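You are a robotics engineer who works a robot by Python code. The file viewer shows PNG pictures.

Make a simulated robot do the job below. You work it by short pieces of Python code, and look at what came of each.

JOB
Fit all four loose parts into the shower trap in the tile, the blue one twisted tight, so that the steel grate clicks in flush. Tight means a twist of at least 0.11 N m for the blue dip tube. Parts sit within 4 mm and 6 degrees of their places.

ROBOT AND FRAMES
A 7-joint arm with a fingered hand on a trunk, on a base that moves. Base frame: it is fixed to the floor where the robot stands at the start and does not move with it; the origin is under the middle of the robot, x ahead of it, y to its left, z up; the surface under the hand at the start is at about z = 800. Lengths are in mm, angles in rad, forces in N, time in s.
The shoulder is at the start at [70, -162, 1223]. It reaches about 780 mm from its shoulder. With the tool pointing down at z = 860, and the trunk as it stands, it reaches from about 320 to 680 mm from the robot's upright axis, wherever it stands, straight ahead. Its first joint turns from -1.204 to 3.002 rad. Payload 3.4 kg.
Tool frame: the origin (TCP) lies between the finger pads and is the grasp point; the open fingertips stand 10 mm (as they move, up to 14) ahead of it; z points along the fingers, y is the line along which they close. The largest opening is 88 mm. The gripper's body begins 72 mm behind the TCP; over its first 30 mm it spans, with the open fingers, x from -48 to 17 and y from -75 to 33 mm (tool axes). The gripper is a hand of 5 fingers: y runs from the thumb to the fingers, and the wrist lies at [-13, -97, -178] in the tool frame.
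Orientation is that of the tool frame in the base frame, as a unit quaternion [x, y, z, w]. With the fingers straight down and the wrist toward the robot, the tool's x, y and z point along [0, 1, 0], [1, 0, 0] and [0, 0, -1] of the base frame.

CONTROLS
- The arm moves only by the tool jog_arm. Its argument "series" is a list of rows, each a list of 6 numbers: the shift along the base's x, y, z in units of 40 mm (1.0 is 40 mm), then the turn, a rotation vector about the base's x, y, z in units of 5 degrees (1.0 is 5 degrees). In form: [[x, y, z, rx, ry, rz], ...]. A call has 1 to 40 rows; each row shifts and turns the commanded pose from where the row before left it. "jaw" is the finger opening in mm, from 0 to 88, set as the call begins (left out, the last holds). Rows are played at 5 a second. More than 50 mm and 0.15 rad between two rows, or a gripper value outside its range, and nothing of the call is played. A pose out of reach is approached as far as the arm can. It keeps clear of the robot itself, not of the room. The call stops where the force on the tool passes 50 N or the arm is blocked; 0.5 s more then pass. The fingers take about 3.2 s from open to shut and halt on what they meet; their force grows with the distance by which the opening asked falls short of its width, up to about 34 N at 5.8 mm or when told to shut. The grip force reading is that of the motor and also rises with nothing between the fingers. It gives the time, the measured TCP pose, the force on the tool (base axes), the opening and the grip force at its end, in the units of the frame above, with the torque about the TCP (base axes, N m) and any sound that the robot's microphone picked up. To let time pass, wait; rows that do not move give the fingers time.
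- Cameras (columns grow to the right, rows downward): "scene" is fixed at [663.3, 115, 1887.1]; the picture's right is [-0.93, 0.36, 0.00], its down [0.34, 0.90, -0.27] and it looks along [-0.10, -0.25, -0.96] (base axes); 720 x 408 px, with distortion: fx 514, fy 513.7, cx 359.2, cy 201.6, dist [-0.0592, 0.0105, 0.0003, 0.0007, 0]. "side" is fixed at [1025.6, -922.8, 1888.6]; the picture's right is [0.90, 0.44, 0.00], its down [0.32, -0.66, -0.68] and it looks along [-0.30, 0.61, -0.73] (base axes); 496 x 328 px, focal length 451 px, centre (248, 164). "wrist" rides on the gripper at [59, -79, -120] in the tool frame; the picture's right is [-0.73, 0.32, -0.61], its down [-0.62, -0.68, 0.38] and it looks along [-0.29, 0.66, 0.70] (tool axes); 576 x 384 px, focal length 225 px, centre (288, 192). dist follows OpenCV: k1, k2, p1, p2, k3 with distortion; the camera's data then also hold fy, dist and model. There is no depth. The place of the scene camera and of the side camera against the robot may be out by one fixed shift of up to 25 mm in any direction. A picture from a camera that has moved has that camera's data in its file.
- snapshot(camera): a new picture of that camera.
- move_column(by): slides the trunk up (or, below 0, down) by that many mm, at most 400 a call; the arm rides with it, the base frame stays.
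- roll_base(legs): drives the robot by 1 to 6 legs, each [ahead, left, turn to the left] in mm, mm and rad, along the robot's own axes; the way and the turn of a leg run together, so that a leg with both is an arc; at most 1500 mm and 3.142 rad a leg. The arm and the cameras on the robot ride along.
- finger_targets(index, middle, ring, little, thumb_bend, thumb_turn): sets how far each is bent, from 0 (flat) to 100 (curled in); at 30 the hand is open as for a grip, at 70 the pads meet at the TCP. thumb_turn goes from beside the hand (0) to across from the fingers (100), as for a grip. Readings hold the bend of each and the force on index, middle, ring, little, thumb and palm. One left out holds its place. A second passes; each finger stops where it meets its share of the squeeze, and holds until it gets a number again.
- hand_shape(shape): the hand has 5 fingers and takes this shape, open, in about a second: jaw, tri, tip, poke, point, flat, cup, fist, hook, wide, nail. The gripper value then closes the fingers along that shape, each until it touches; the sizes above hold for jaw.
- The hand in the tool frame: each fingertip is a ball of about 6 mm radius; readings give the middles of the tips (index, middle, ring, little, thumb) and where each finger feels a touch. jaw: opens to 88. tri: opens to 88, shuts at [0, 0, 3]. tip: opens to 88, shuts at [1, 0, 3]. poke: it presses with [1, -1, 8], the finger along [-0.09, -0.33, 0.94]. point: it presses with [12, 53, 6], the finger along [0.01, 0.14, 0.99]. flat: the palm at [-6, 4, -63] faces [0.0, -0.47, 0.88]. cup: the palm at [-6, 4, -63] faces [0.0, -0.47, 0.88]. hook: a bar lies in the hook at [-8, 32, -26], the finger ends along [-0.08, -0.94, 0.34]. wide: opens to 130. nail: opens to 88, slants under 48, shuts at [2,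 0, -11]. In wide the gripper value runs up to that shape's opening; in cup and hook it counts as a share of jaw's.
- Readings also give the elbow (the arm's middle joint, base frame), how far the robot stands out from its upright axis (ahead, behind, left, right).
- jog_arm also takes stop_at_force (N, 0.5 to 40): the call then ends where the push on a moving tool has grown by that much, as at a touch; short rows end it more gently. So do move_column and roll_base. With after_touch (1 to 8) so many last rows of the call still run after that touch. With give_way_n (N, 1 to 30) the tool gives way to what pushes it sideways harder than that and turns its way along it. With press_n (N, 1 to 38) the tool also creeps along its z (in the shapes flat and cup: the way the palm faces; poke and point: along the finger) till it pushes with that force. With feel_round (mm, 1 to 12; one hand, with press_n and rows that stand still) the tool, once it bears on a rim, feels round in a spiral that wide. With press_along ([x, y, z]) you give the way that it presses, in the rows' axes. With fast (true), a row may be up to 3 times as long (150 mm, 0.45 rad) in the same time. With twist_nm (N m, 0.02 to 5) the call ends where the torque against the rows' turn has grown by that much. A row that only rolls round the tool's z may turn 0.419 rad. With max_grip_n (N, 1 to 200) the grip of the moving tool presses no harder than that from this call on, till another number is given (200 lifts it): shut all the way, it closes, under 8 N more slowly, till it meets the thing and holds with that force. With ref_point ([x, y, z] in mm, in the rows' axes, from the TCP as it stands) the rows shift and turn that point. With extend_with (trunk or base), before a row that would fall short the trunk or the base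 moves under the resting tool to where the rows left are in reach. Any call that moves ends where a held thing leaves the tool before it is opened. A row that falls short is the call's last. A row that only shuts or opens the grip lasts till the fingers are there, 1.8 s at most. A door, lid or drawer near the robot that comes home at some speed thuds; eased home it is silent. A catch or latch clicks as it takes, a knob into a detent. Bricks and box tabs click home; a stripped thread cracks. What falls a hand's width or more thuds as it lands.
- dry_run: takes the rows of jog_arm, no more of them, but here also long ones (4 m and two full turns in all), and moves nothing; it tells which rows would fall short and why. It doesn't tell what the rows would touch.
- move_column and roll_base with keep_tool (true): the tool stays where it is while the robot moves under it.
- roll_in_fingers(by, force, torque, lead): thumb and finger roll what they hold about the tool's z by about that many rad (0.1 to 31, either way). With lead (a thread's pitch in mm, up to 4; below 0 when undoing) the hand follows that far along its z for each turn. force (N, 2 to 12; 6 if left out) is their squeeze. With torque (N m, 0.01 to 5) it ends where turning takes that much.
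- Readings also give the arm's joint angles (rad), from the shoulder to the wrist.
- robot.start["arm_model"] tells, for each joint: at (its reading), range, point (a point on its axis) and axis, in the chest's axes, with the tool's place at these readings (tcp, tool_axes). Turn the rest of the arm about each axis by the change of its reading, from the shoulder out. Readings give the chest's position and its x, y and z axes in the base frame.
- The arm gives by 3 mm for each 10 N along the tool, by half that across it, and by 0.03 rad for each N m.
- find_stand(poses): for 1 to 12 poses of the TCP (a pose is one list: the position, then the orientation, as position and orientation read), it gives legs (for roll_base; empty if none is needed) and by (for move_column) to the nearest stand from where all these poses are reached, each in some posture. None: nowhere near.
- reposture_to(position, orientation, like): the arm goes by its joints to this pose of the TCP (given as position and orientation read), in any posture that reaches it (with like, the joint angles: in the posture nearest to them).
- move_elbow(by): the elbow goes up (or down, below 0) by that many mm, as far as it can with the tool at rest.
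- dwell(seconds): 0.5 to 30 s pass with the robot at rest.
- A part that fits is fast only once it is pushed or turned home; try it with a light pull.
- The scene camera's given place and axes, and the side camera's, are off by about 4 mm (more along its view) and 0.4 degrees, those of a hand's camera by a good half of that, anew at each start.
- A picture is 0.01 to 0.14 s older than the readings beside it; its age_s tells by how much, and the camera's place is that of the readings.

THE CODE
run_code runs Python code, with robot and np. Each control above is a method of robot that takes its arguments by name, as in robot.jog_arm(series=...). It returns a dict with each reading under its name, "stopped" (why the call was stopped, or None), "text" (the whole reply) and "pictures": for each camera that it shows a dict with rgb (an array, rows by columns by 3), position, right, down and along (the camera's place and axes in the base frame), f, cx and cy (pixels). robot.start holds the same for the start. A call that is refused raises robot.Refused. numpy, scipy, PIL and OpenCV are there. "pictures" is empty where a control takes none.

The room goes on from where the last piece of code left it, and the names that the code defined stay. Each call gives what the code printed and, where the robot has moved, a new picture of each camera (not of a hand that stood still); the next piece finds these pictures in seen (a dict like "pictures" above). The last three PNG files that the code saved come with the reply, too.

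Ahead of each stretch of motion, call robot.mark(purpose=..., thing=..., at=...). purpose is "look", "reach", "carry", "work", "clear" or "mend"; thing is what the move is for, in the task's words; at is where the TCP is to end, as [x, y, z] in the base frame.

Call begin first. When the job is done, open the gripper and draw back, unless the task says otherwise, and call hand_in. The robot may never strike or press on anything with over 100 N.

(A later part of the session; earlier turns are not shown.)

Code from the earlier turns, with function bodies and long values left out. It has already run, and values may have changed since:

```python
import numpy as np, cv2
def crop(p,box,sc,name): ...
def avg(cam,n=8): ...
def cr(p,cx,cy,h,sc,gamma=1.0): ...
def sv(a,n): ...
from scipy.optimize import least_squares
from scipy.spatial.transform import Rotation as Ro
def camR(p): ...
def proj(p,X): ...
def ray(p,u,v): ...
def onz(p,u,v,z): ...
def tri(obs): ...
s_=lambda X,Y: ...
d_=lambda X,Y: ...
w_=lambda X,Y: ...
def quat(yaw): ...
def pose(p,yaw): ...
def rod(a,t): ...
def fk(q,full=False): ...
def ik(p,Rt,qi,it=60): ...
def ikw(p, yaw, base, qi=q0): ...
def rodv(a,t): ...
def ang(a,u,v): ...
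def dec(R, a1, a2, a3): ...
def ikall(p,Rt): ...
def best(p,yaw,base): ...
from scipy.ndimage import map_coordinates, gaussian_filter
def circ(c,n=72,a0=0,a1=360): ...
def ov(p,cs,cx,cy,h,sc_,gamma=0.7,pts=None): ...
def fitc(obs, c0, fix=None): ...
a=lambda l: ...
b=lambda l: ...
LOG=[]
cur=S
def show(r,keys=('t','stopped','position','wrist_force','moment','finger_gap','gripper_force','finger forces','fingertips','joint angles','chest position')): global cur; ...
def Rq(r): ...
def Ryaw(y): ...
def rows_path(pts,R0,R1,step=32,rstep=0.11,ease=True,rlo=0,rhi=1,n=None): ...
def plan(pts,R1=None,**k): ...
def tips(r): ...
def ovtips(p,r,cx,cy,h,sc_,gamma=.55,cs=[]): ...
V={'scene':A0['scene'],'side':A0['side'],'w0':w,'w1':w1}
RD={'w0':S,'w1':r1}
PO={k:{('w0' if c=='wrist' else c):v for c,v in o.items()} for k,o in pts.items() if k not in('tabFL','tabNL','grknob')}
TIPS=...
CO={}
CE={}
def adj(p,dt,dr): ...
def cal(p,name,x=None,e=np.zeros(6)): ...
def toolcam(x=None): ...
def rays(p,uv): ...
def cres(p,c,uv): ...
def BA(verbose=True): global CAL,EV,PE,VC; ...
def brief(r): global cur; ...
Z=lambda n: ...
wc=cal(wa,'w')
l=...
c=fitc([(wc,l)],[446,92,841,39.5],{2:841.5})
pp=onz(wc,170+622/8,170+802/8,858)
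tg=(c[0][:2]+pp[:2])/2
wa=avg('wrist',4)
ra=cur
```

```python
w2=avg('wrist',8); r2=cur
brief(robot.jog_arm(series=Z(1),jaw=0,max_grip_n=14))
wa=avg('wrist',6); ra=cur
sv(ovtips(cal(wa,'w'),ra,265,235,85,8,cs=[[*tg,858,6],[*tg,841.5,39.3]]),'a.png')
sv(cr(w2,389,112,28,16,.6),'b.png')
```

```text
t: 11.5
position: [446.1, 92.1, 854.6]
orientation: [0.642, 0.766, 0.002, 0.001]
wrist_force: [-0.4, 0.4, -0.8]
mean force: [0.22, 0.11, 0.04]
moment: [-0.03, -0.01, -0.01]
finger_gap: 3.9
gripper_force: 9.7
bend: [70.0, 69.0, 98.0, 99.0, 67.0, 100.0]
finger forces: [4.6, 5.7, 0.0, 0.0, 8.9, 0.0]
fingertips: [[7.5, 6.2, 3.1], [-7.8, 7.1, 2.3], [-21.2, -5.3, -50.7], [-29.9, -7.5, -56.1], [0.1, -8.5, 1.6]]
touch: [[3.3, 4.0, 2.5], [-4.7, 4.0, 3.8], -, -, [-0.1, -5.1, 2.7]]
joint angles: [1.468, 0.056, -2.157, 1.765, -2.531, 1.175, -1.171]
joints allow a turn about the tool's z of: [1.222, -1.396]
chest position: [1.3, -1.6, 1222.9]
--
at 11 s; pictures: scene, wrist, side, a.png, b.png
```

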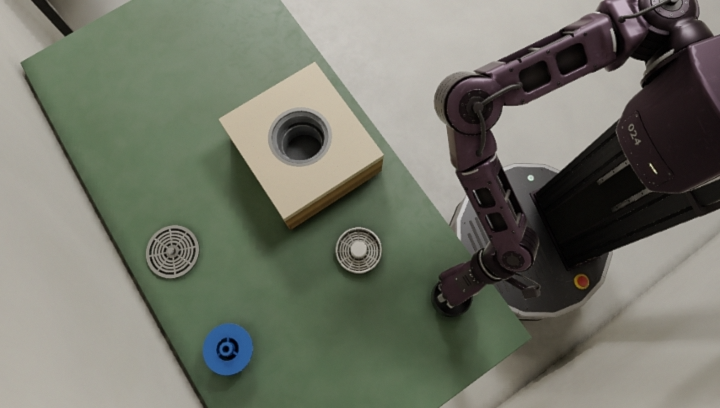

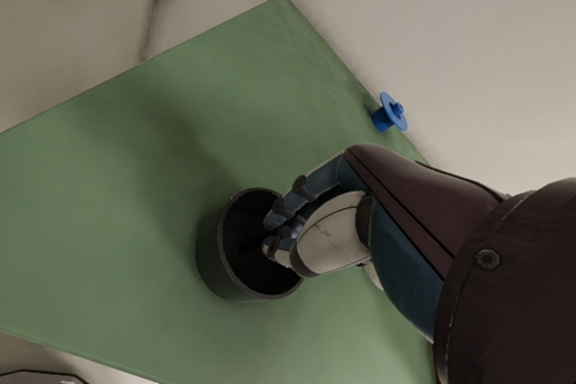

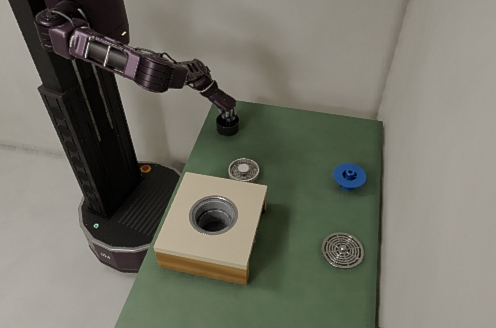

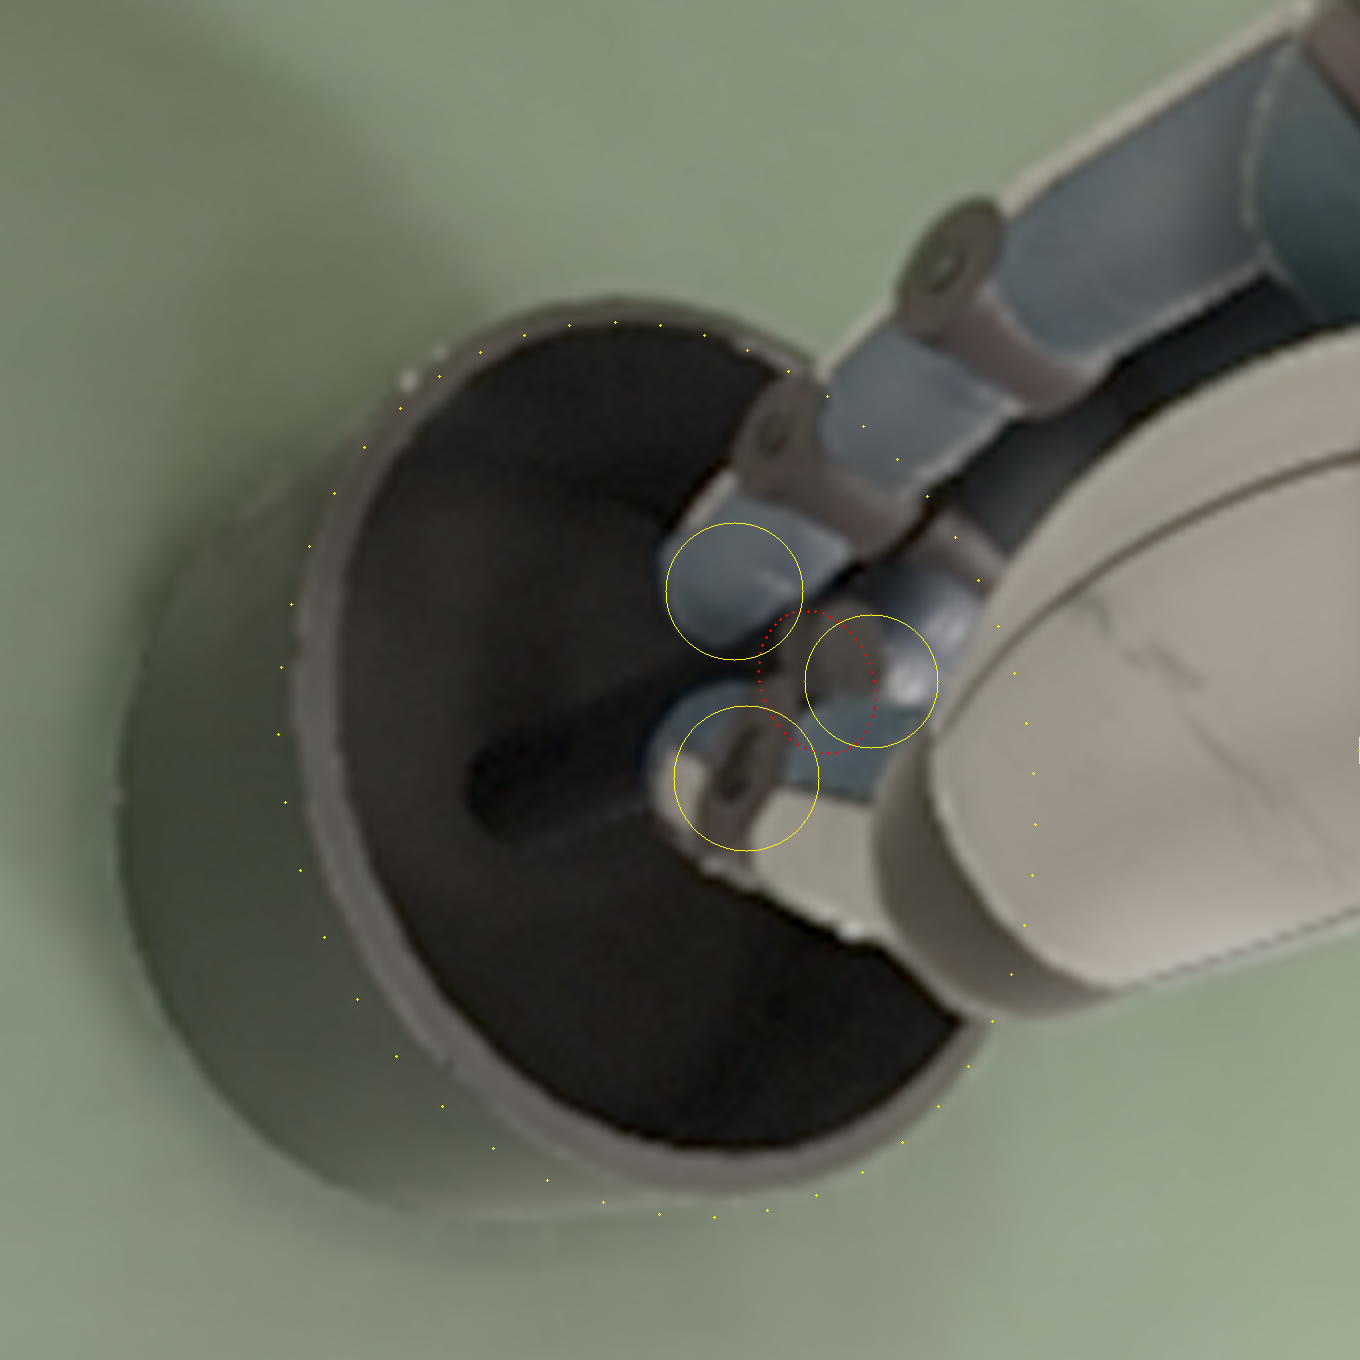

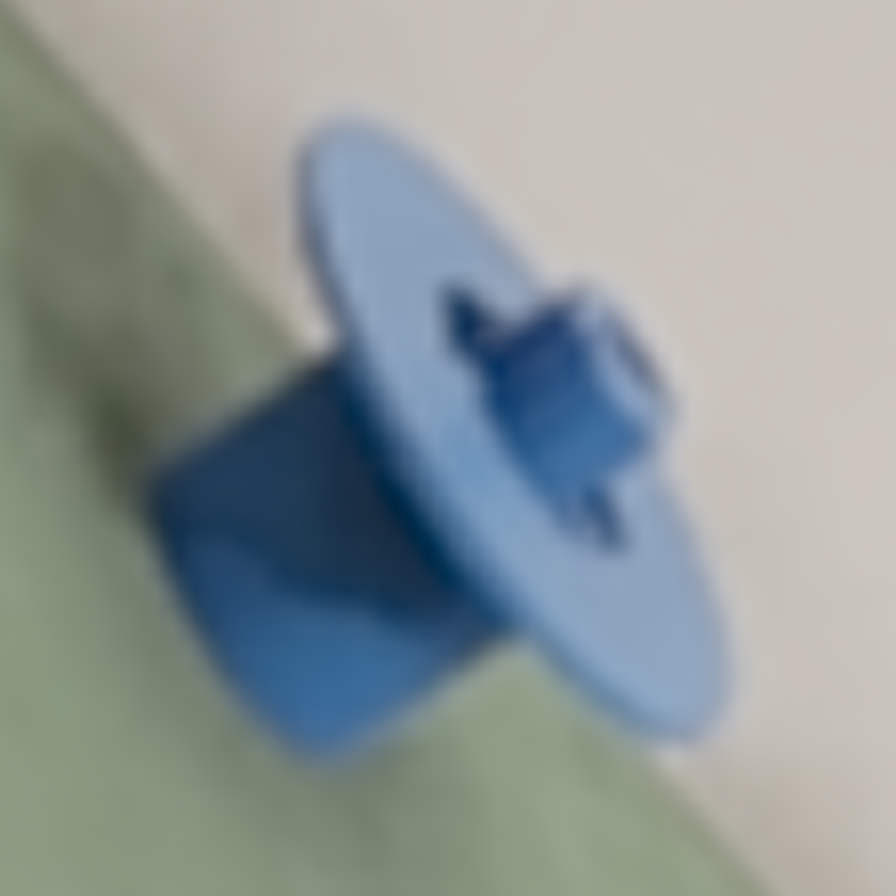

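```python
def feat(p,kind):
    a=p.get('f64',p['rgb']).astype(float)
    if kind=='lum': return a.mean(2)
    if kind=='warm': return (a[...,0]-a[...,2])
    if kind=='blue': return a[...,2]-(a[...,0]+a[...,1])/2
    if kind=='green': return a[...,1]-(a[...,0]+a[...,2])/2
def edges(p,c,kind,sign,rng=3,n=72,a0=0,a1=360,thr=2,X=None):
    # sign +1: the feature rises going outward
    F=feat(p,kind); X=circ(c,n,a0,a1); uv=proj(p,X); tg_=proj(p,circ(c,n,a0+.1,a1+.1))-uv
    nr=np.c_[tg_[:,1],-tg_[:,0]]; nr/=np.linalg.norm(nr,axis=1)[:,None]; nr*=np.sign(((uv-proj(p,c[:3]))*nr).sum(1))[:,None]
    s=np.arange(-rng-1,rng+1.01,.1); out=[]
    for a,b in zip(uv,nr):
        L=a+s[:,None]*b
        if L.min()<0 or L[:,0].max()>F.shape[1]-1 or L[:,1].max()>F.shape[0]-1: continue
        v=map_coordinates(F,[L[:,1],L[:,0]],order=1); g=sign*gaussian_filter(v,5,order=1,mode='nearest')*10; g=g[10:-10]; i=g.argmax()
        if g[i]>thr and 0<i<len(g)-1: out.append(L[10+i])
    return np.array(out)
def clean(p,c,uv,tol=.6):
    f=lambda x:cres(p,[x[0],x[1],c[2],x[2]],uv)
    s=least_squares(f,[c[0],c[1],c[3]],loss='cauchy',f_scale=.3); return uv[np.abs(s.fun)<tol],s.x
def showe(p,uv,c,h,sc_):
    cx,cy=proj(p,c[:3])[0].round(); im=ov(p,[c],cx,cy,h,sc_)
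    for u,v in uv: cv2.circle(im,(int(round((u-cx+h)*sc_)),int(round((v-cy+h)*sc_))),2,(0,255,0),-1)
    return im
V['w2']=w2; RD['w2']=r2; VC['w2']=cal(w2,'w')
CE.update(outer=[623.7,-315.2,898,66],flange=[901.3,32.7,843,49.5],grate=[962,-205,804,57],strK=[588.8,-65.8,821.5,17],strR=[588.8,-65.8,815,49])
ims=[]
for k,kind,sg,vs in [('outer','warm',1,['scene','side','w0']),('flange','blue',-1,['scene','side','w0','w2']),('grate','green',1,['scene','side']),('strK','lum',-1,['scene','side','w0']),('strR','lum',-1,['scene','w0'])]:
    CO[k]={}
    for v in vs:
        e=edges(VC[v],CE[k],kind,sg,rng=2); e,x=clean(VC[v],CE[k],e); CO[k][v]=e; print(k,v,len(e),x); ims.append(showe(VC[v],e,CE[k],40,4))
sv(np.vstack([np.hstack(ims[i:i+5]) for i in (0,5,10)]),'a.png')
COAX=[('flange','bluehub'),('strK','strR')]
PO['bluehub']['w2']=(361+628/16,84+362/16)
BA()
```

```text
outer scene 72 [ 623.76 -316.44   65.8 ]
outer side 71 [ 622.15 -314.93   64.75]
outer w0 47 [ 622.57 -316.45   64.93]
flange scene 72 [901.33  32.49  49.39]
flange side 63 [903.77  32.37  50.31]
flange w0 62 [901.48  32.24  50.22]
flange w2 37 [900.11  27.17  51.66]
grate scene 71 [ 962.68 -204.64   58.11]
grate side 72 [ 964.85 -206.     58.65]
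strK scene 57 [589.12 -65.85  17.07]
strK side 71 [588.71 -65.4   17.8 ]
strK w0 69 [588.69 -65.78  17.34]
strR scene 72 [589.08 -65.67  48.79]
strR w0 70 [588.79 -65.72  48.99]
Traceback (most recent call last):
  File "code16", line 33, in <module>
    sv(np.vstack([np.hstack(ims[i:i+5]) for i in (0,5,10)]),'a.png')
       ~~~~~~~~~^^^^^^^^^^^^^^^^^^^^^^^^^^^^^^^^^^^^^^^^^^^
ValueError: all the input array dimensions except for the concatenation axis must match exactly, but along dimension 1, the array at index 0 has size 1600 and the array at index 2 has size 1280
at 11 s; pictures: none, as the robot has not moved
```

```python
ims.append(ims[0]*0)
sv(np.vstack([np.hstack(ims[i:i+5]) for i in (0,5,10)]),'a.png')
del CO['flange']['w2']
COAX=[('flange','bluehub'),('strK','strR')]
PO['bluehub']['w2']=(361+628/16,84+362/16)
BA()
TR=CE['outer'][:2].copy()
rows=plan([[446,92,935],[530,-100,985],[*TR,982]],Ryaw(-20),step=30,rlo=.15)
print(len(rows),robot.dry_run(series=rows)['text'])
print(robot.dry_run(series=rows+[[0,0,-1,0,0,0]]*3)['text'])
```

```text
cost 47.8 958 cal/sig [-0.42 -0.25 -0.29 -0.8  -0.52  0.92  1.27  0.09 -0.43  0.65  0.45 -1.07  0.72 -0.29 -0.9   0.05 -0.28 -0.14  1.07 -0.32  0.75]
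w0 [0.11 0.02 0.09] [ 1.41 -1.57 -0.17]
w1 [-0.13 -0.26 -0.  ] [ 0.6  -0.2   0.19]
w2 [ 0.03  0.24 -0.09] [-0.74  1.3   0.82]
post [470.99  94.75 857.04]
bluehub [902.59  29.89 856.69]
strknob [588.32 -67.53 820.94]
tileFL [ 710.71 -162.11  898.41]
tileNL [ 476.   -217.5   899.55]
tileNR [ 534.46 -472.6   896.96]
tileFR [ 768.99 -417.23  897.83]
outer [ 621.92 -317.96  899.05   65.32] {'scene': 0.24, 'side': 0.31, 'w0': 0.16}
flange [902.6   29.89 841.05  49.95] {'scene': 0.16, 'side': 0.23, 'w0': 0.25}
grate [ 963.48 -208.55  801.75   58.52] {'scene': 0.2, 'side': 0.18}
strK [588.44 -67.43 820.88  17.34] {'scene': 0.27, 'side': 0.21, 'w0': 0.22}
strR [588.45 -67.42 814.4   49.  ] {'scene': 0.15, 'w0': 0.15}
20 every row is in reach
fingertips at the last pose, as now bent (base frame): [[630.0, -312.0, 978.0], [625.0, -327.0, 978.0], [609.0, -335.0, 1032.0], [605.0, -343.0, 1037.0], [613.0, -313.0, 979.0]]
every row is in reach
fingertips at the last pose, as now bent (base frame): [[630.0, -312.0, 858.0], [625.0, -327.0, 858.0], [609.0, -335.0, 912.0], [605.0, -343.0, 917.0], [613.0, -313.0, 859.0]]
at 11 s; pictures: scene, wrist, side, a.png
```

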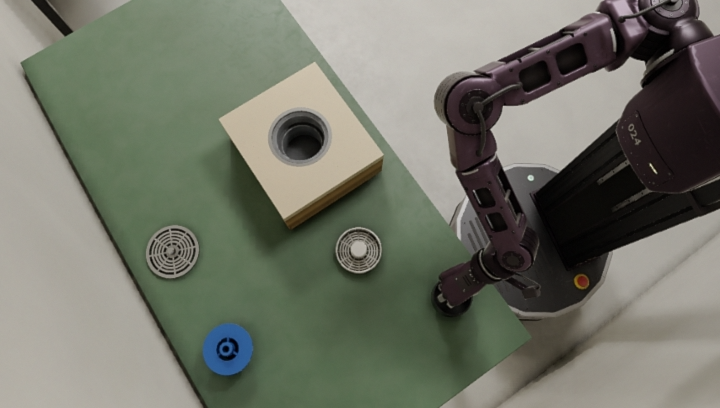

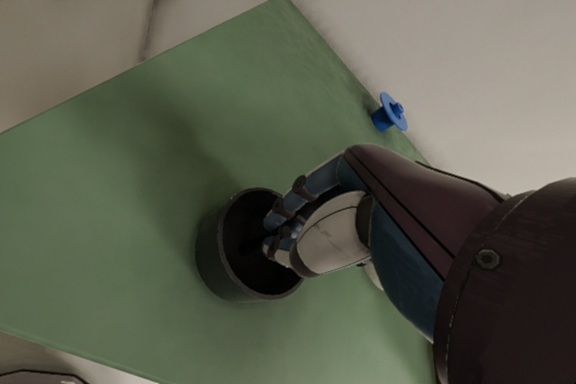

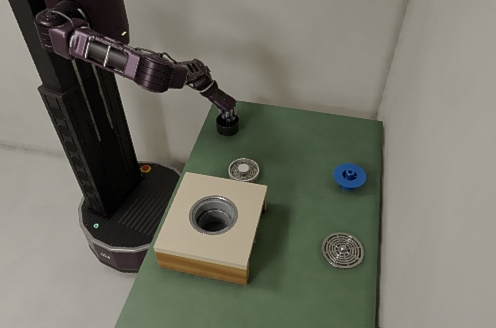

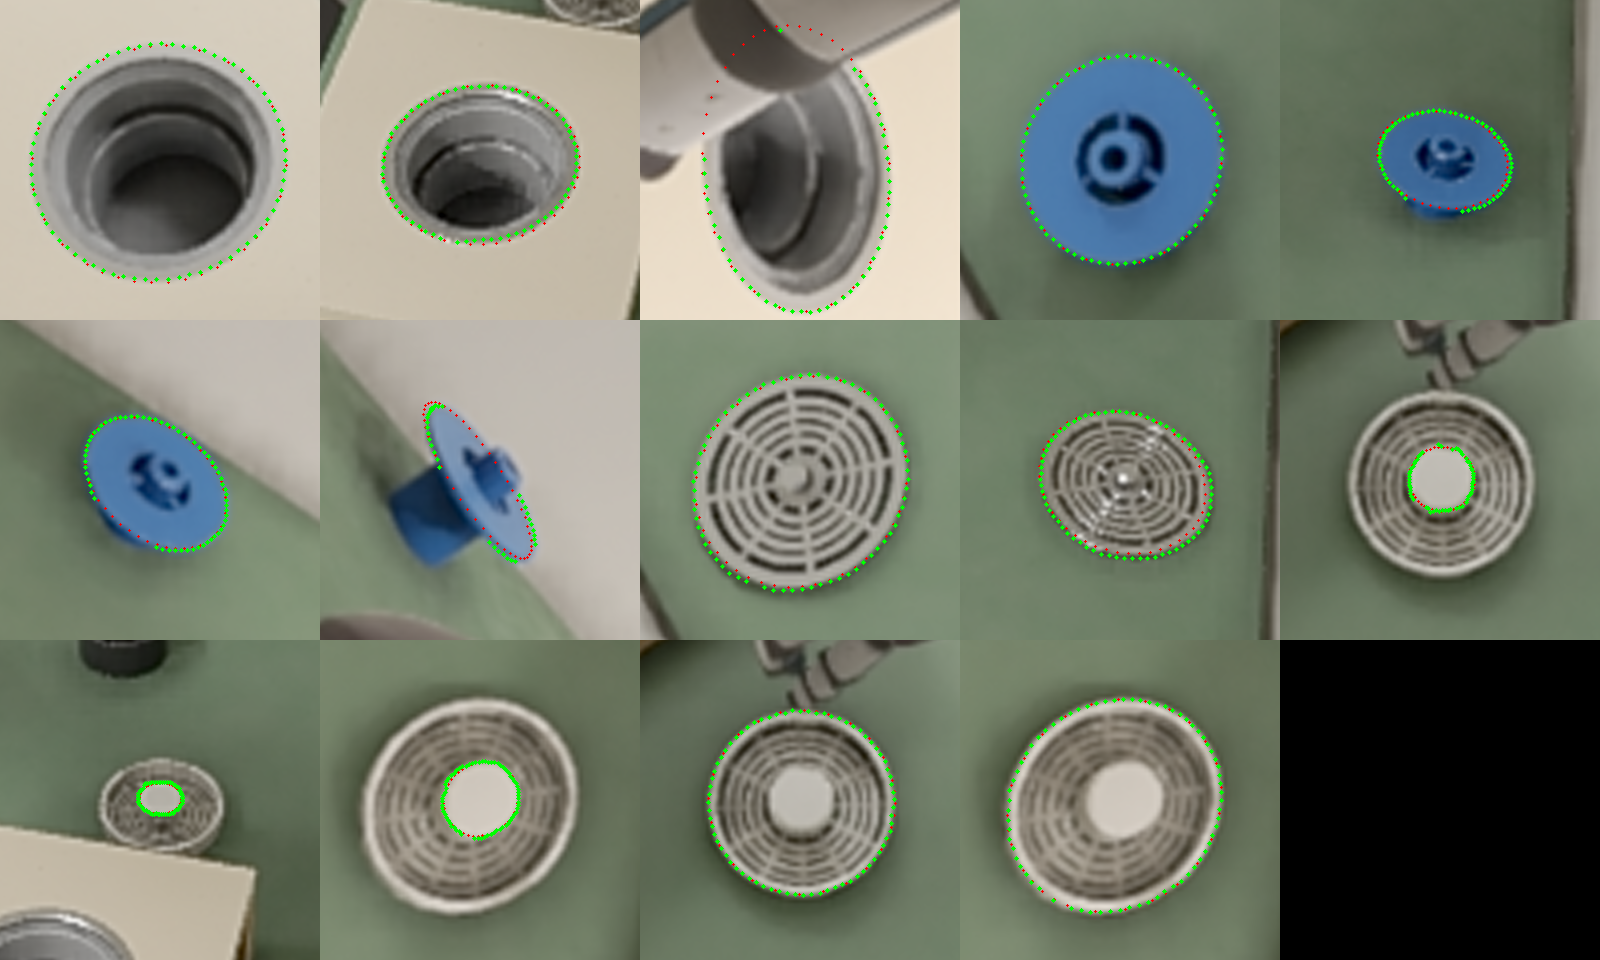

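```python
robot.mark(purpose='carry',thing='black cup',at=[*TR,868])
brief(robot.jog_arm(series=rows))
A3={c:avg(c,8) for c in ['scene','side','wrist']}; w3=A3['wrist']; r3=cur
p=cur['position']
sv(ovtips(cal(w3,'w'),r3,240,250,110,6,cs=[[*TR,899,65.3],[*TR,899,57.5],[*TR,892,50],[p[0],p[1],p[2]-13,39.3],[p[0],p[1],p[2]-54.5,39.3]]),'a.png')
cs=[[*TR,899,65.3],[p[0],p[1],p[2]-13,39.3],[p[0],p[1],p[2]-54.5,39.3]]
sv(np.hstack([ovtips(cal(A3['scene'],'scene'),r3,300,120,50,7,cs=cs),ovtips(cal(A3['side'],'side'),r3,210,195,50,7,cs=cs)]),'b.png')
```

```text
t: 16.1
position: [621.4, -317.9, 980.5]
orientation: [0.819, 0.574, 0.0, -0.001]
wrist_force: [0.5, -0.3, -0.8]
moment: [0.01, -0.03, -0.02]
finger_gap: 3.9
gripper_force: 9.9
bend: [70.0, 68.0, 100.0, 100.0, 67.0, 100.0]
finger forces: [5.4, 7.3, 0.0, 0.0, 8.7, 0.0]
fingertips: [[7.5, 5.5, 1.8], [-6.9, 7.2, 4.1], [-20.8, -4.1, -55.2], [-30.8, -5.1, -58.8], [-1.0, -9.2, 2.7]]
touch: [[3.5, 4.1, 3.7], [-4.2, 5.2, 4.0], -, -, [-1.0, -5.1, 1.8]]
joint angles: [1.758, 0.843, -2.128, 1.374, -1.99, 0.819, -1.983]
joints allow a turn about the tool's z of: [1.222, -0.524]
chest position: [2.3, -2.6, 1223.0]
--
at 16 s; pictures: scene, wrist, side, a.png, b.png
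```

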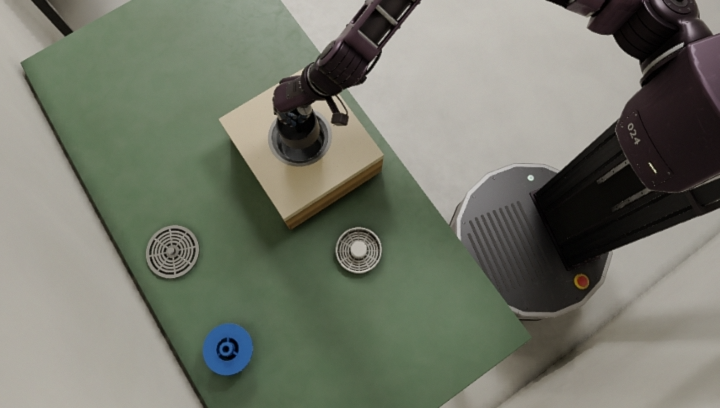

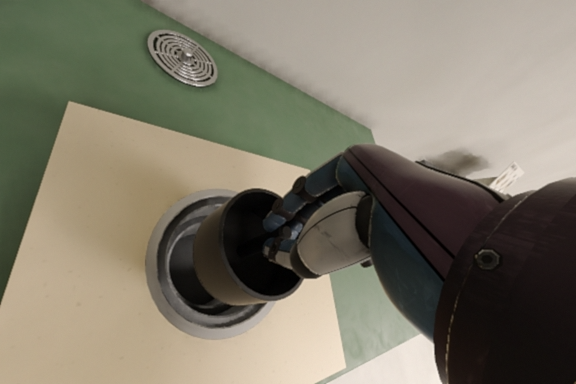

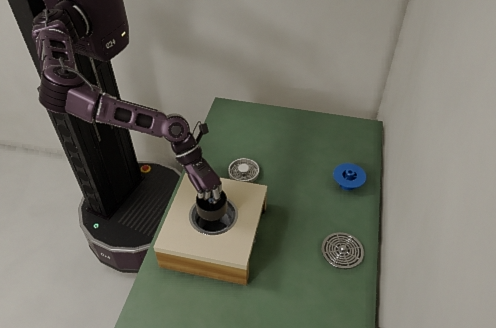

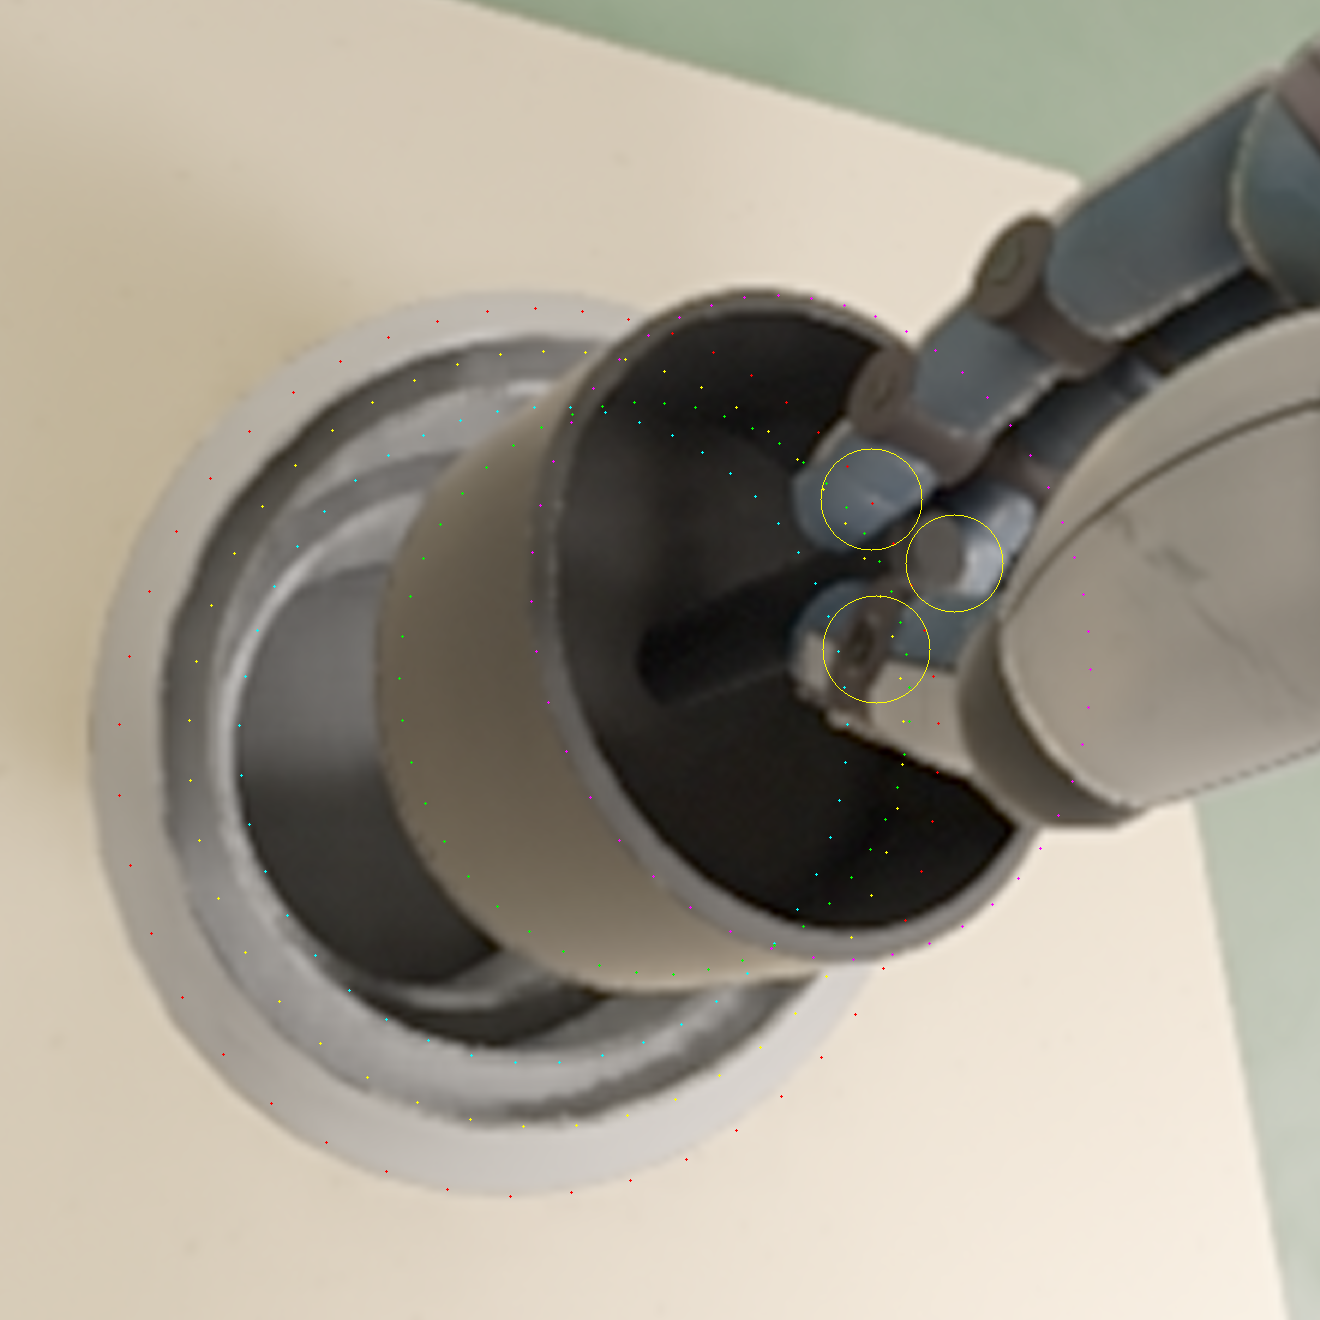

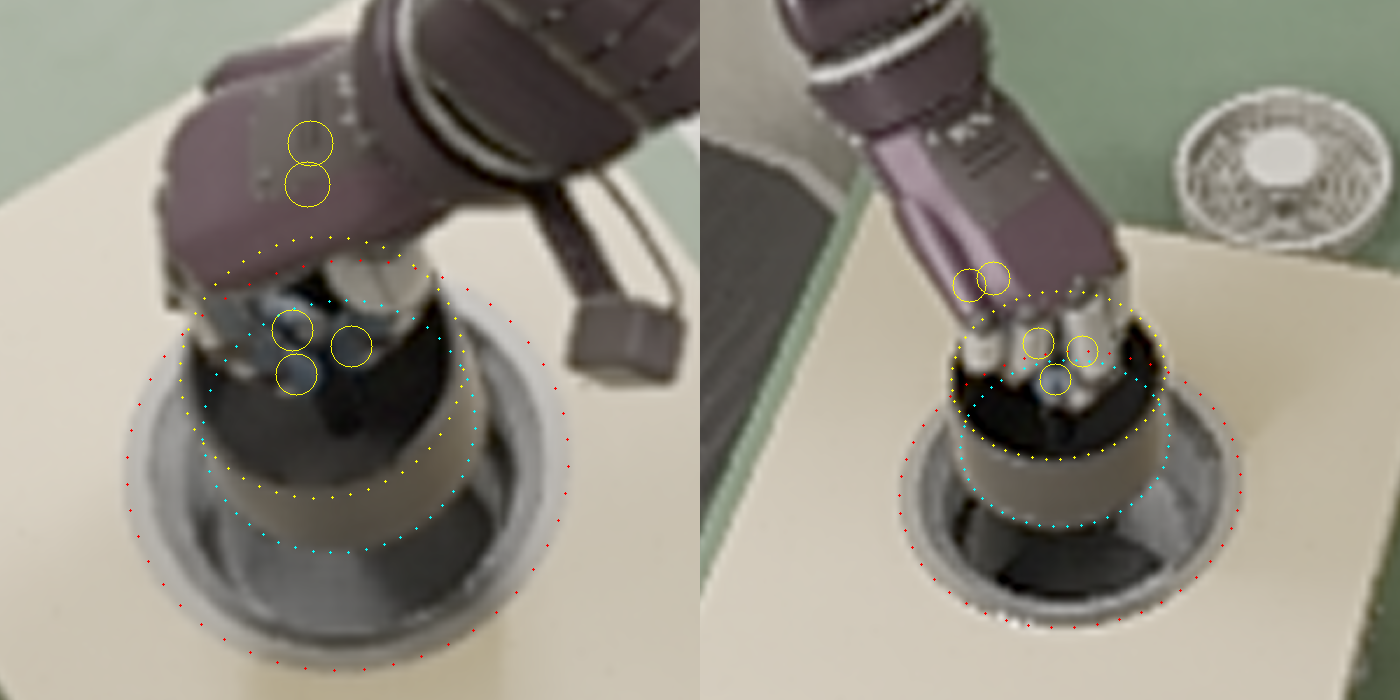

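```python
V['w3']=w3; RD['w3']=r3; VC['w3']=cal(w3,'w')
def corner(p,u,v):
    g=feat(p,'lum').astype(np.float32); c=np.array([[[u,v]]],np.float32)
    return tuple(cv2.cornerSubPix(g,c,(4,4),(-1,-1),(3,40,.001))[0,0])
PO['tileFL']['w3']=corner(w3,69,101); PO['tileNR']['w3']=corner(w3,346,367); PO['tileFR']['w3']=(130+1081/6,140+175/6)
print(PO['tileFL'],PO['tileNR'])
l=[(130+x/6,140+y/6) for x,y in [(500,288),(88,750),(500,1197),(200,440),(200,1040),(780,1090)]]
c,_=fitc([(VC['w3'],l)],CE['outer'],{2:899}); print(c)
e=edges(VC['w3'],c,'warm',1,rng=2,n=120); e,x=clean(VC['w3'],c,e); CO['outer']['w3']=e; print(len(e),x); i1=showe(VC['w3'],e,c,90,4)
e=edges(VC['w3'],CE['grate'],'green',1,rng=4); e,x=clean(VC['w3'],CE['grate'],e,1); CO['grate']['w3']=e; print(len(e),x); i2=showe(VC['w3'],e,CE['grate'],45,8)
sv(np.hstack([i1,i2]),'a.png')
TIPS+= [('w3',np.array([7.5,5.9,2.5]),(130+845/6,140+497/6)),('w2',np.array(r2['fingertips'][0]),(180+795/8,150+458/8)),('w2',np.array(r2['fingertips'][1]),(180+905/8,150+552/8)),
        ('w',np.array([7.3,18.9,3.8]),(170+870/8,170+312/8)),('w',np.array([-6.7,19.4,4.0]),(170+980/8,170+403/8))]
BA()
```

```text
{'scene': (283.75, 219.75), 'side': (266.7, 185.5), 'w0': (271.75, 235.0), 'w3': (np.float32(68.368454), np.float32(100.58754))} {'scene': (314.5, 61.0), 'side': (153.5, 247.1), 'w3': (np.float32(346.0), np.float32(367.0))}
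[ 623.6  -316.07  899.     66.92]
81 [ 623.23 -315.38   66.43]
72 [ 966.47 -205.37   59.38]
cost 71.2 1133 cal/sig [-0.3   0.17 -0.59 -0.69 -1.2   0.62  0.27 -0.07 -0.02  0.59  1.35 -0.81  0.86  0.45 -1.25  0.22 -0.38  0.79  1.43  0.02  1.59]
w0 [0.27 0.8  0.23] [ 0.85 -0.74  0.06]
w1 [-0.08 -0.39  0.04] [ 0.66 -0.45  0.27]
w2 [0.05 0.21 0.06] [-1.35  0.3   0.71]
w3 [-0.22 -0.44 -0.35] [0.97 0.76 0.07]
post [471.07  94.52 858.16]
bluehub [900.31  30.77 856.84]
strknob [587.99 -66.74 822.96]
tileFL [ 710.32 -161.44  898.44]
tileNL [ 476.84 -215.74  901.94]
tileNR [ 535.7  -469.31  900.06]
tileFR [ 768.54 -414.17  900.76]
outer [ 622.15 -315.07  901.37   65.13] {'scene': 0.2, 'side': 0.38, 'w0': 0.25, 'w3': 0.17}
flange [900.33  30.77 841.7   49.64] {'scene': 0.18, 'side': 0.22, 'w0': 0.25}
grate [ 961.1  -206.37  802.81   58.31] {'scene': 0.22, 'side': 0.17, 'w3': 0.35}
strK [588.1  -66.67 822.91  17.24] {'scene': 0.27, 'side': 0.2, 'w0': 0.23}
strR [588.11 -66.66 816.3   48.71] {'scene': 0.16, 'w0': 0.16}
at 16 s; pictures: a.png
```

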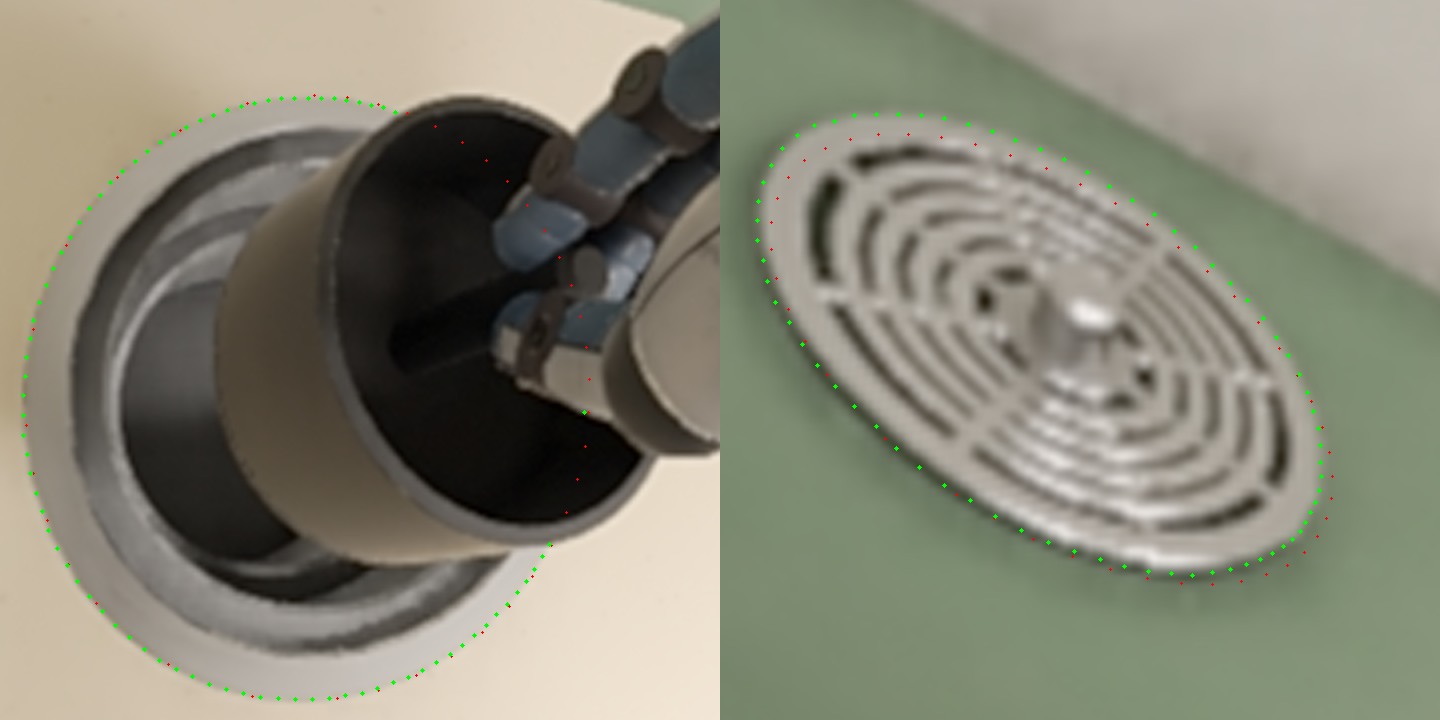

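```python
def circ3(o,Rm,h,r,t): return o+(Rm@np.c_[r*np.cos(t),r*np.sin(t),np.full(len(t),h)].T).T
TT=np.radians(np.arange(0,360,.5))
def res3(p,o,Rm,h,r,uv):
    a=proj(p,circ3(o,Rm,h,r,TT)); uv=np.array(uv); i=((uv[:,None]-a[None])**2).sum(2).argmin(1)
    tg_=a[(i+1)%len(a)]-a[i-1]; tg_/=np.linalg.norm(tg_,axis=1)[:,None]; e=uv-a[i]; return e[:,0]*tg_[:,1]-e[:,1]*tg_[:,0]
g=lambda l:[(130+x/6,140+y/6) for x,y in l]
rim=g([(765,288),(900,342),(860,962),(990,905),(700,905),(590,770),(533,560),(555,430),(640,325)])
bot=g([(376,660),(395,550),(400,800),(470,912),(560,972),(650,992),(430,490)])
s3=cal(A3['scene'],'scene'); d3=cal(A3['side'],'side')
sbot=[(250+x/7,70+y/7) for x,y in [(340,553),(250,528),(440,512)]]; dbot=[(160+(x-700)/7,145+y/7) for x,y in [(1060,530),(990,505),(1135,503)]]
def f(x):
    Rm=Ro.from_rotvec([x[3],x[4],0]).as_matrix(); o=x[:3]
    return np.r_[res3(VC['w3'],o,Rm,x[6],x[5],rim),res3(VC['w3'],o,Rm,0,x[5],bot),res3(s3,o,Rm,0,x[5],sbot),res3(d3,o,Rm,0,x[5],dbot),
      proj(VC['w3'],o+Rm[:,2]*58)[0]-g([(928,552)])[0],(x[5]-39.3)/.6,(x[6]-41.5)/2,(o[2]+54-r3['position'][2])/1.5]
s=least_squares(f,[622,-317,926,0,0,39.3,41],x_scale=[1,1,1,.02,.02,1,1],diff_step=None); x=s.x; print(x,np.degrees(x[3:5]),s.fun.std())
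Rm=Ro.from_rotvec([x[3],x[4],0]).as_matrix(); print('rim',x[:3]+Rm[:,2]*41,'post',x[:3]+Rm[:,2]*58)
TR=CE['outer'][:2].copy(); fx={0:TR[0],1:TR[1]}
a=lambda l:[(265+x/10,102+y/10) for x,y in l]; b=lambda l:[(186+x/12,187+y/12) for x,y in l]; c_=lambda l:[(270+x/9,275+y/9) for x,y in l]
print('recess',fitc([(VC['w3'],g([(540,335),(160,750),(520,1126),(300,432),(215,985),(760,1035)]))],[0,0,901,57],fx))
print('boreTop',fitc([(VC['w3'],g([(236,730),(500,1047),(330,975),(640,1020)])),(VC['scene'],a([(355,137),(113,360),(335,577),(588,350),(200,185),(500,525)])),(VC['side'],b([(330,168),(104,350),(310,530),(545,340)]))],[0,0,895,50],fx))
print('ledgeIn',fitc([(VC['w3'],g([(370,570),(300,590),(430,985),(380,980)])),(VC['scene'],a([(370,236),(178,410),(240,285),(500,285),(558,390)])),(VC['side'],b([(330,290),(150,400),(220,320),(450,318),(515,385)])),(VC['w0'],c_([(378,320),(340,210),(350,460),(290,520)]))],[0,0,860,43],fx))
print('floor',fitc([(VC['scene'],a([(390,325),(228,420),(290,358),(500,360),(555,425)])),(VC['side'],b([(330,403),(200,480),(255,430),(400,405)]))],[0,0,810,43],{**fx,3:42.5}))
```

```text
[ 619.39 -314.86  926.22    0.06    0.06   39.39   41.43] [3.66 3.18] 0.5412852967862128
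rim [ 621.66 -317.47  967.07] post [ 622.6  -318.56  984.01]
recess (array([ 622.15, -315.07,  899.28,   57.9 ]), np.float64(0.95))
boreTop (array([ 622.15, -315.07,  894.45,   49.08]), np.float64(0.66))
ledgeIn (array([ 622.15, -315.07,  861.96,   40.33]), np.float64(1.84))
floor (array([ 622.15, -315.07,  810.68,   42.5 ]), np.float64(1.15))
at 16 s; pictures: none, as the robot has not moved
```

```python
Rc=Ro.from_rotvec(np.radians([-3.2,-2.8,0]))*Rq(cur)
rows=plan([[621.4,-314.9,962],[621.4,-314.9,922]],Rc,step=8,ease=False,rhi=.45)
brief(robot.jog_arm(series=rows,stop_at_force=4))
A4={c:avg(c,6) for c in ['scene','side','wrist']}; w4=A4['wrist']; r4=cur; p=cur['position']
cs=[[*TR,901.3,65.1],[*TR,894.5,49.5],[*TR,p[2]-13,39.3]]
sv(ovtips(cal(w4,'w'),r4,260,245,125,5,cs=cs),'a.png')
sv(np.hstack([ovtips(cal(A4['scene'],'scene'),r4,300,130,50,7,cs=cs),ovtips(cal(A4['side'],'side'),r4,210,205,50,7,cs=cs)]),'b.png')
```

```text
t: 18.9
position: [621.6, -315.8, 921.9]
orientation: [0.818, 0.574, 0.002, 0.034]
wrist_force: [0.1, -0.1, 0.1]
moment: [-0.01, 0.0, -0.01]
finger_gap: 4.4
gripper_force: 9.6
bend: [70.0, 69.0, 100.0, 100.0, 67.0, 100.0]
finger forces: [7.8, 10.1, 0.0, 0.1, 10.1, 0.0]
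fingertips: [[8.2, 6.2, 3.5], [-6.5, 6.4, 3.9], [-20.8, -4.1, -55.2], [-30.8, -5.1, -58.8], [1.1, -9.9, 3.0]]
touch: [[5.0, 4.5, 3.3], [-3.8, 4.9, 4.8], -, -, [1.6, -5.9, 2.1]]
joint angles: [1.621, 0.808, -2.14, 1.358, -2.232, 0.754, -1.777]
joints allow a turn about the tool's z of: [1.396, -0.349]
chest position: [2.3, -2.6, 1223.0]
--
at 19 s; pictures: scene, wrist, side, a.png, b.png
```

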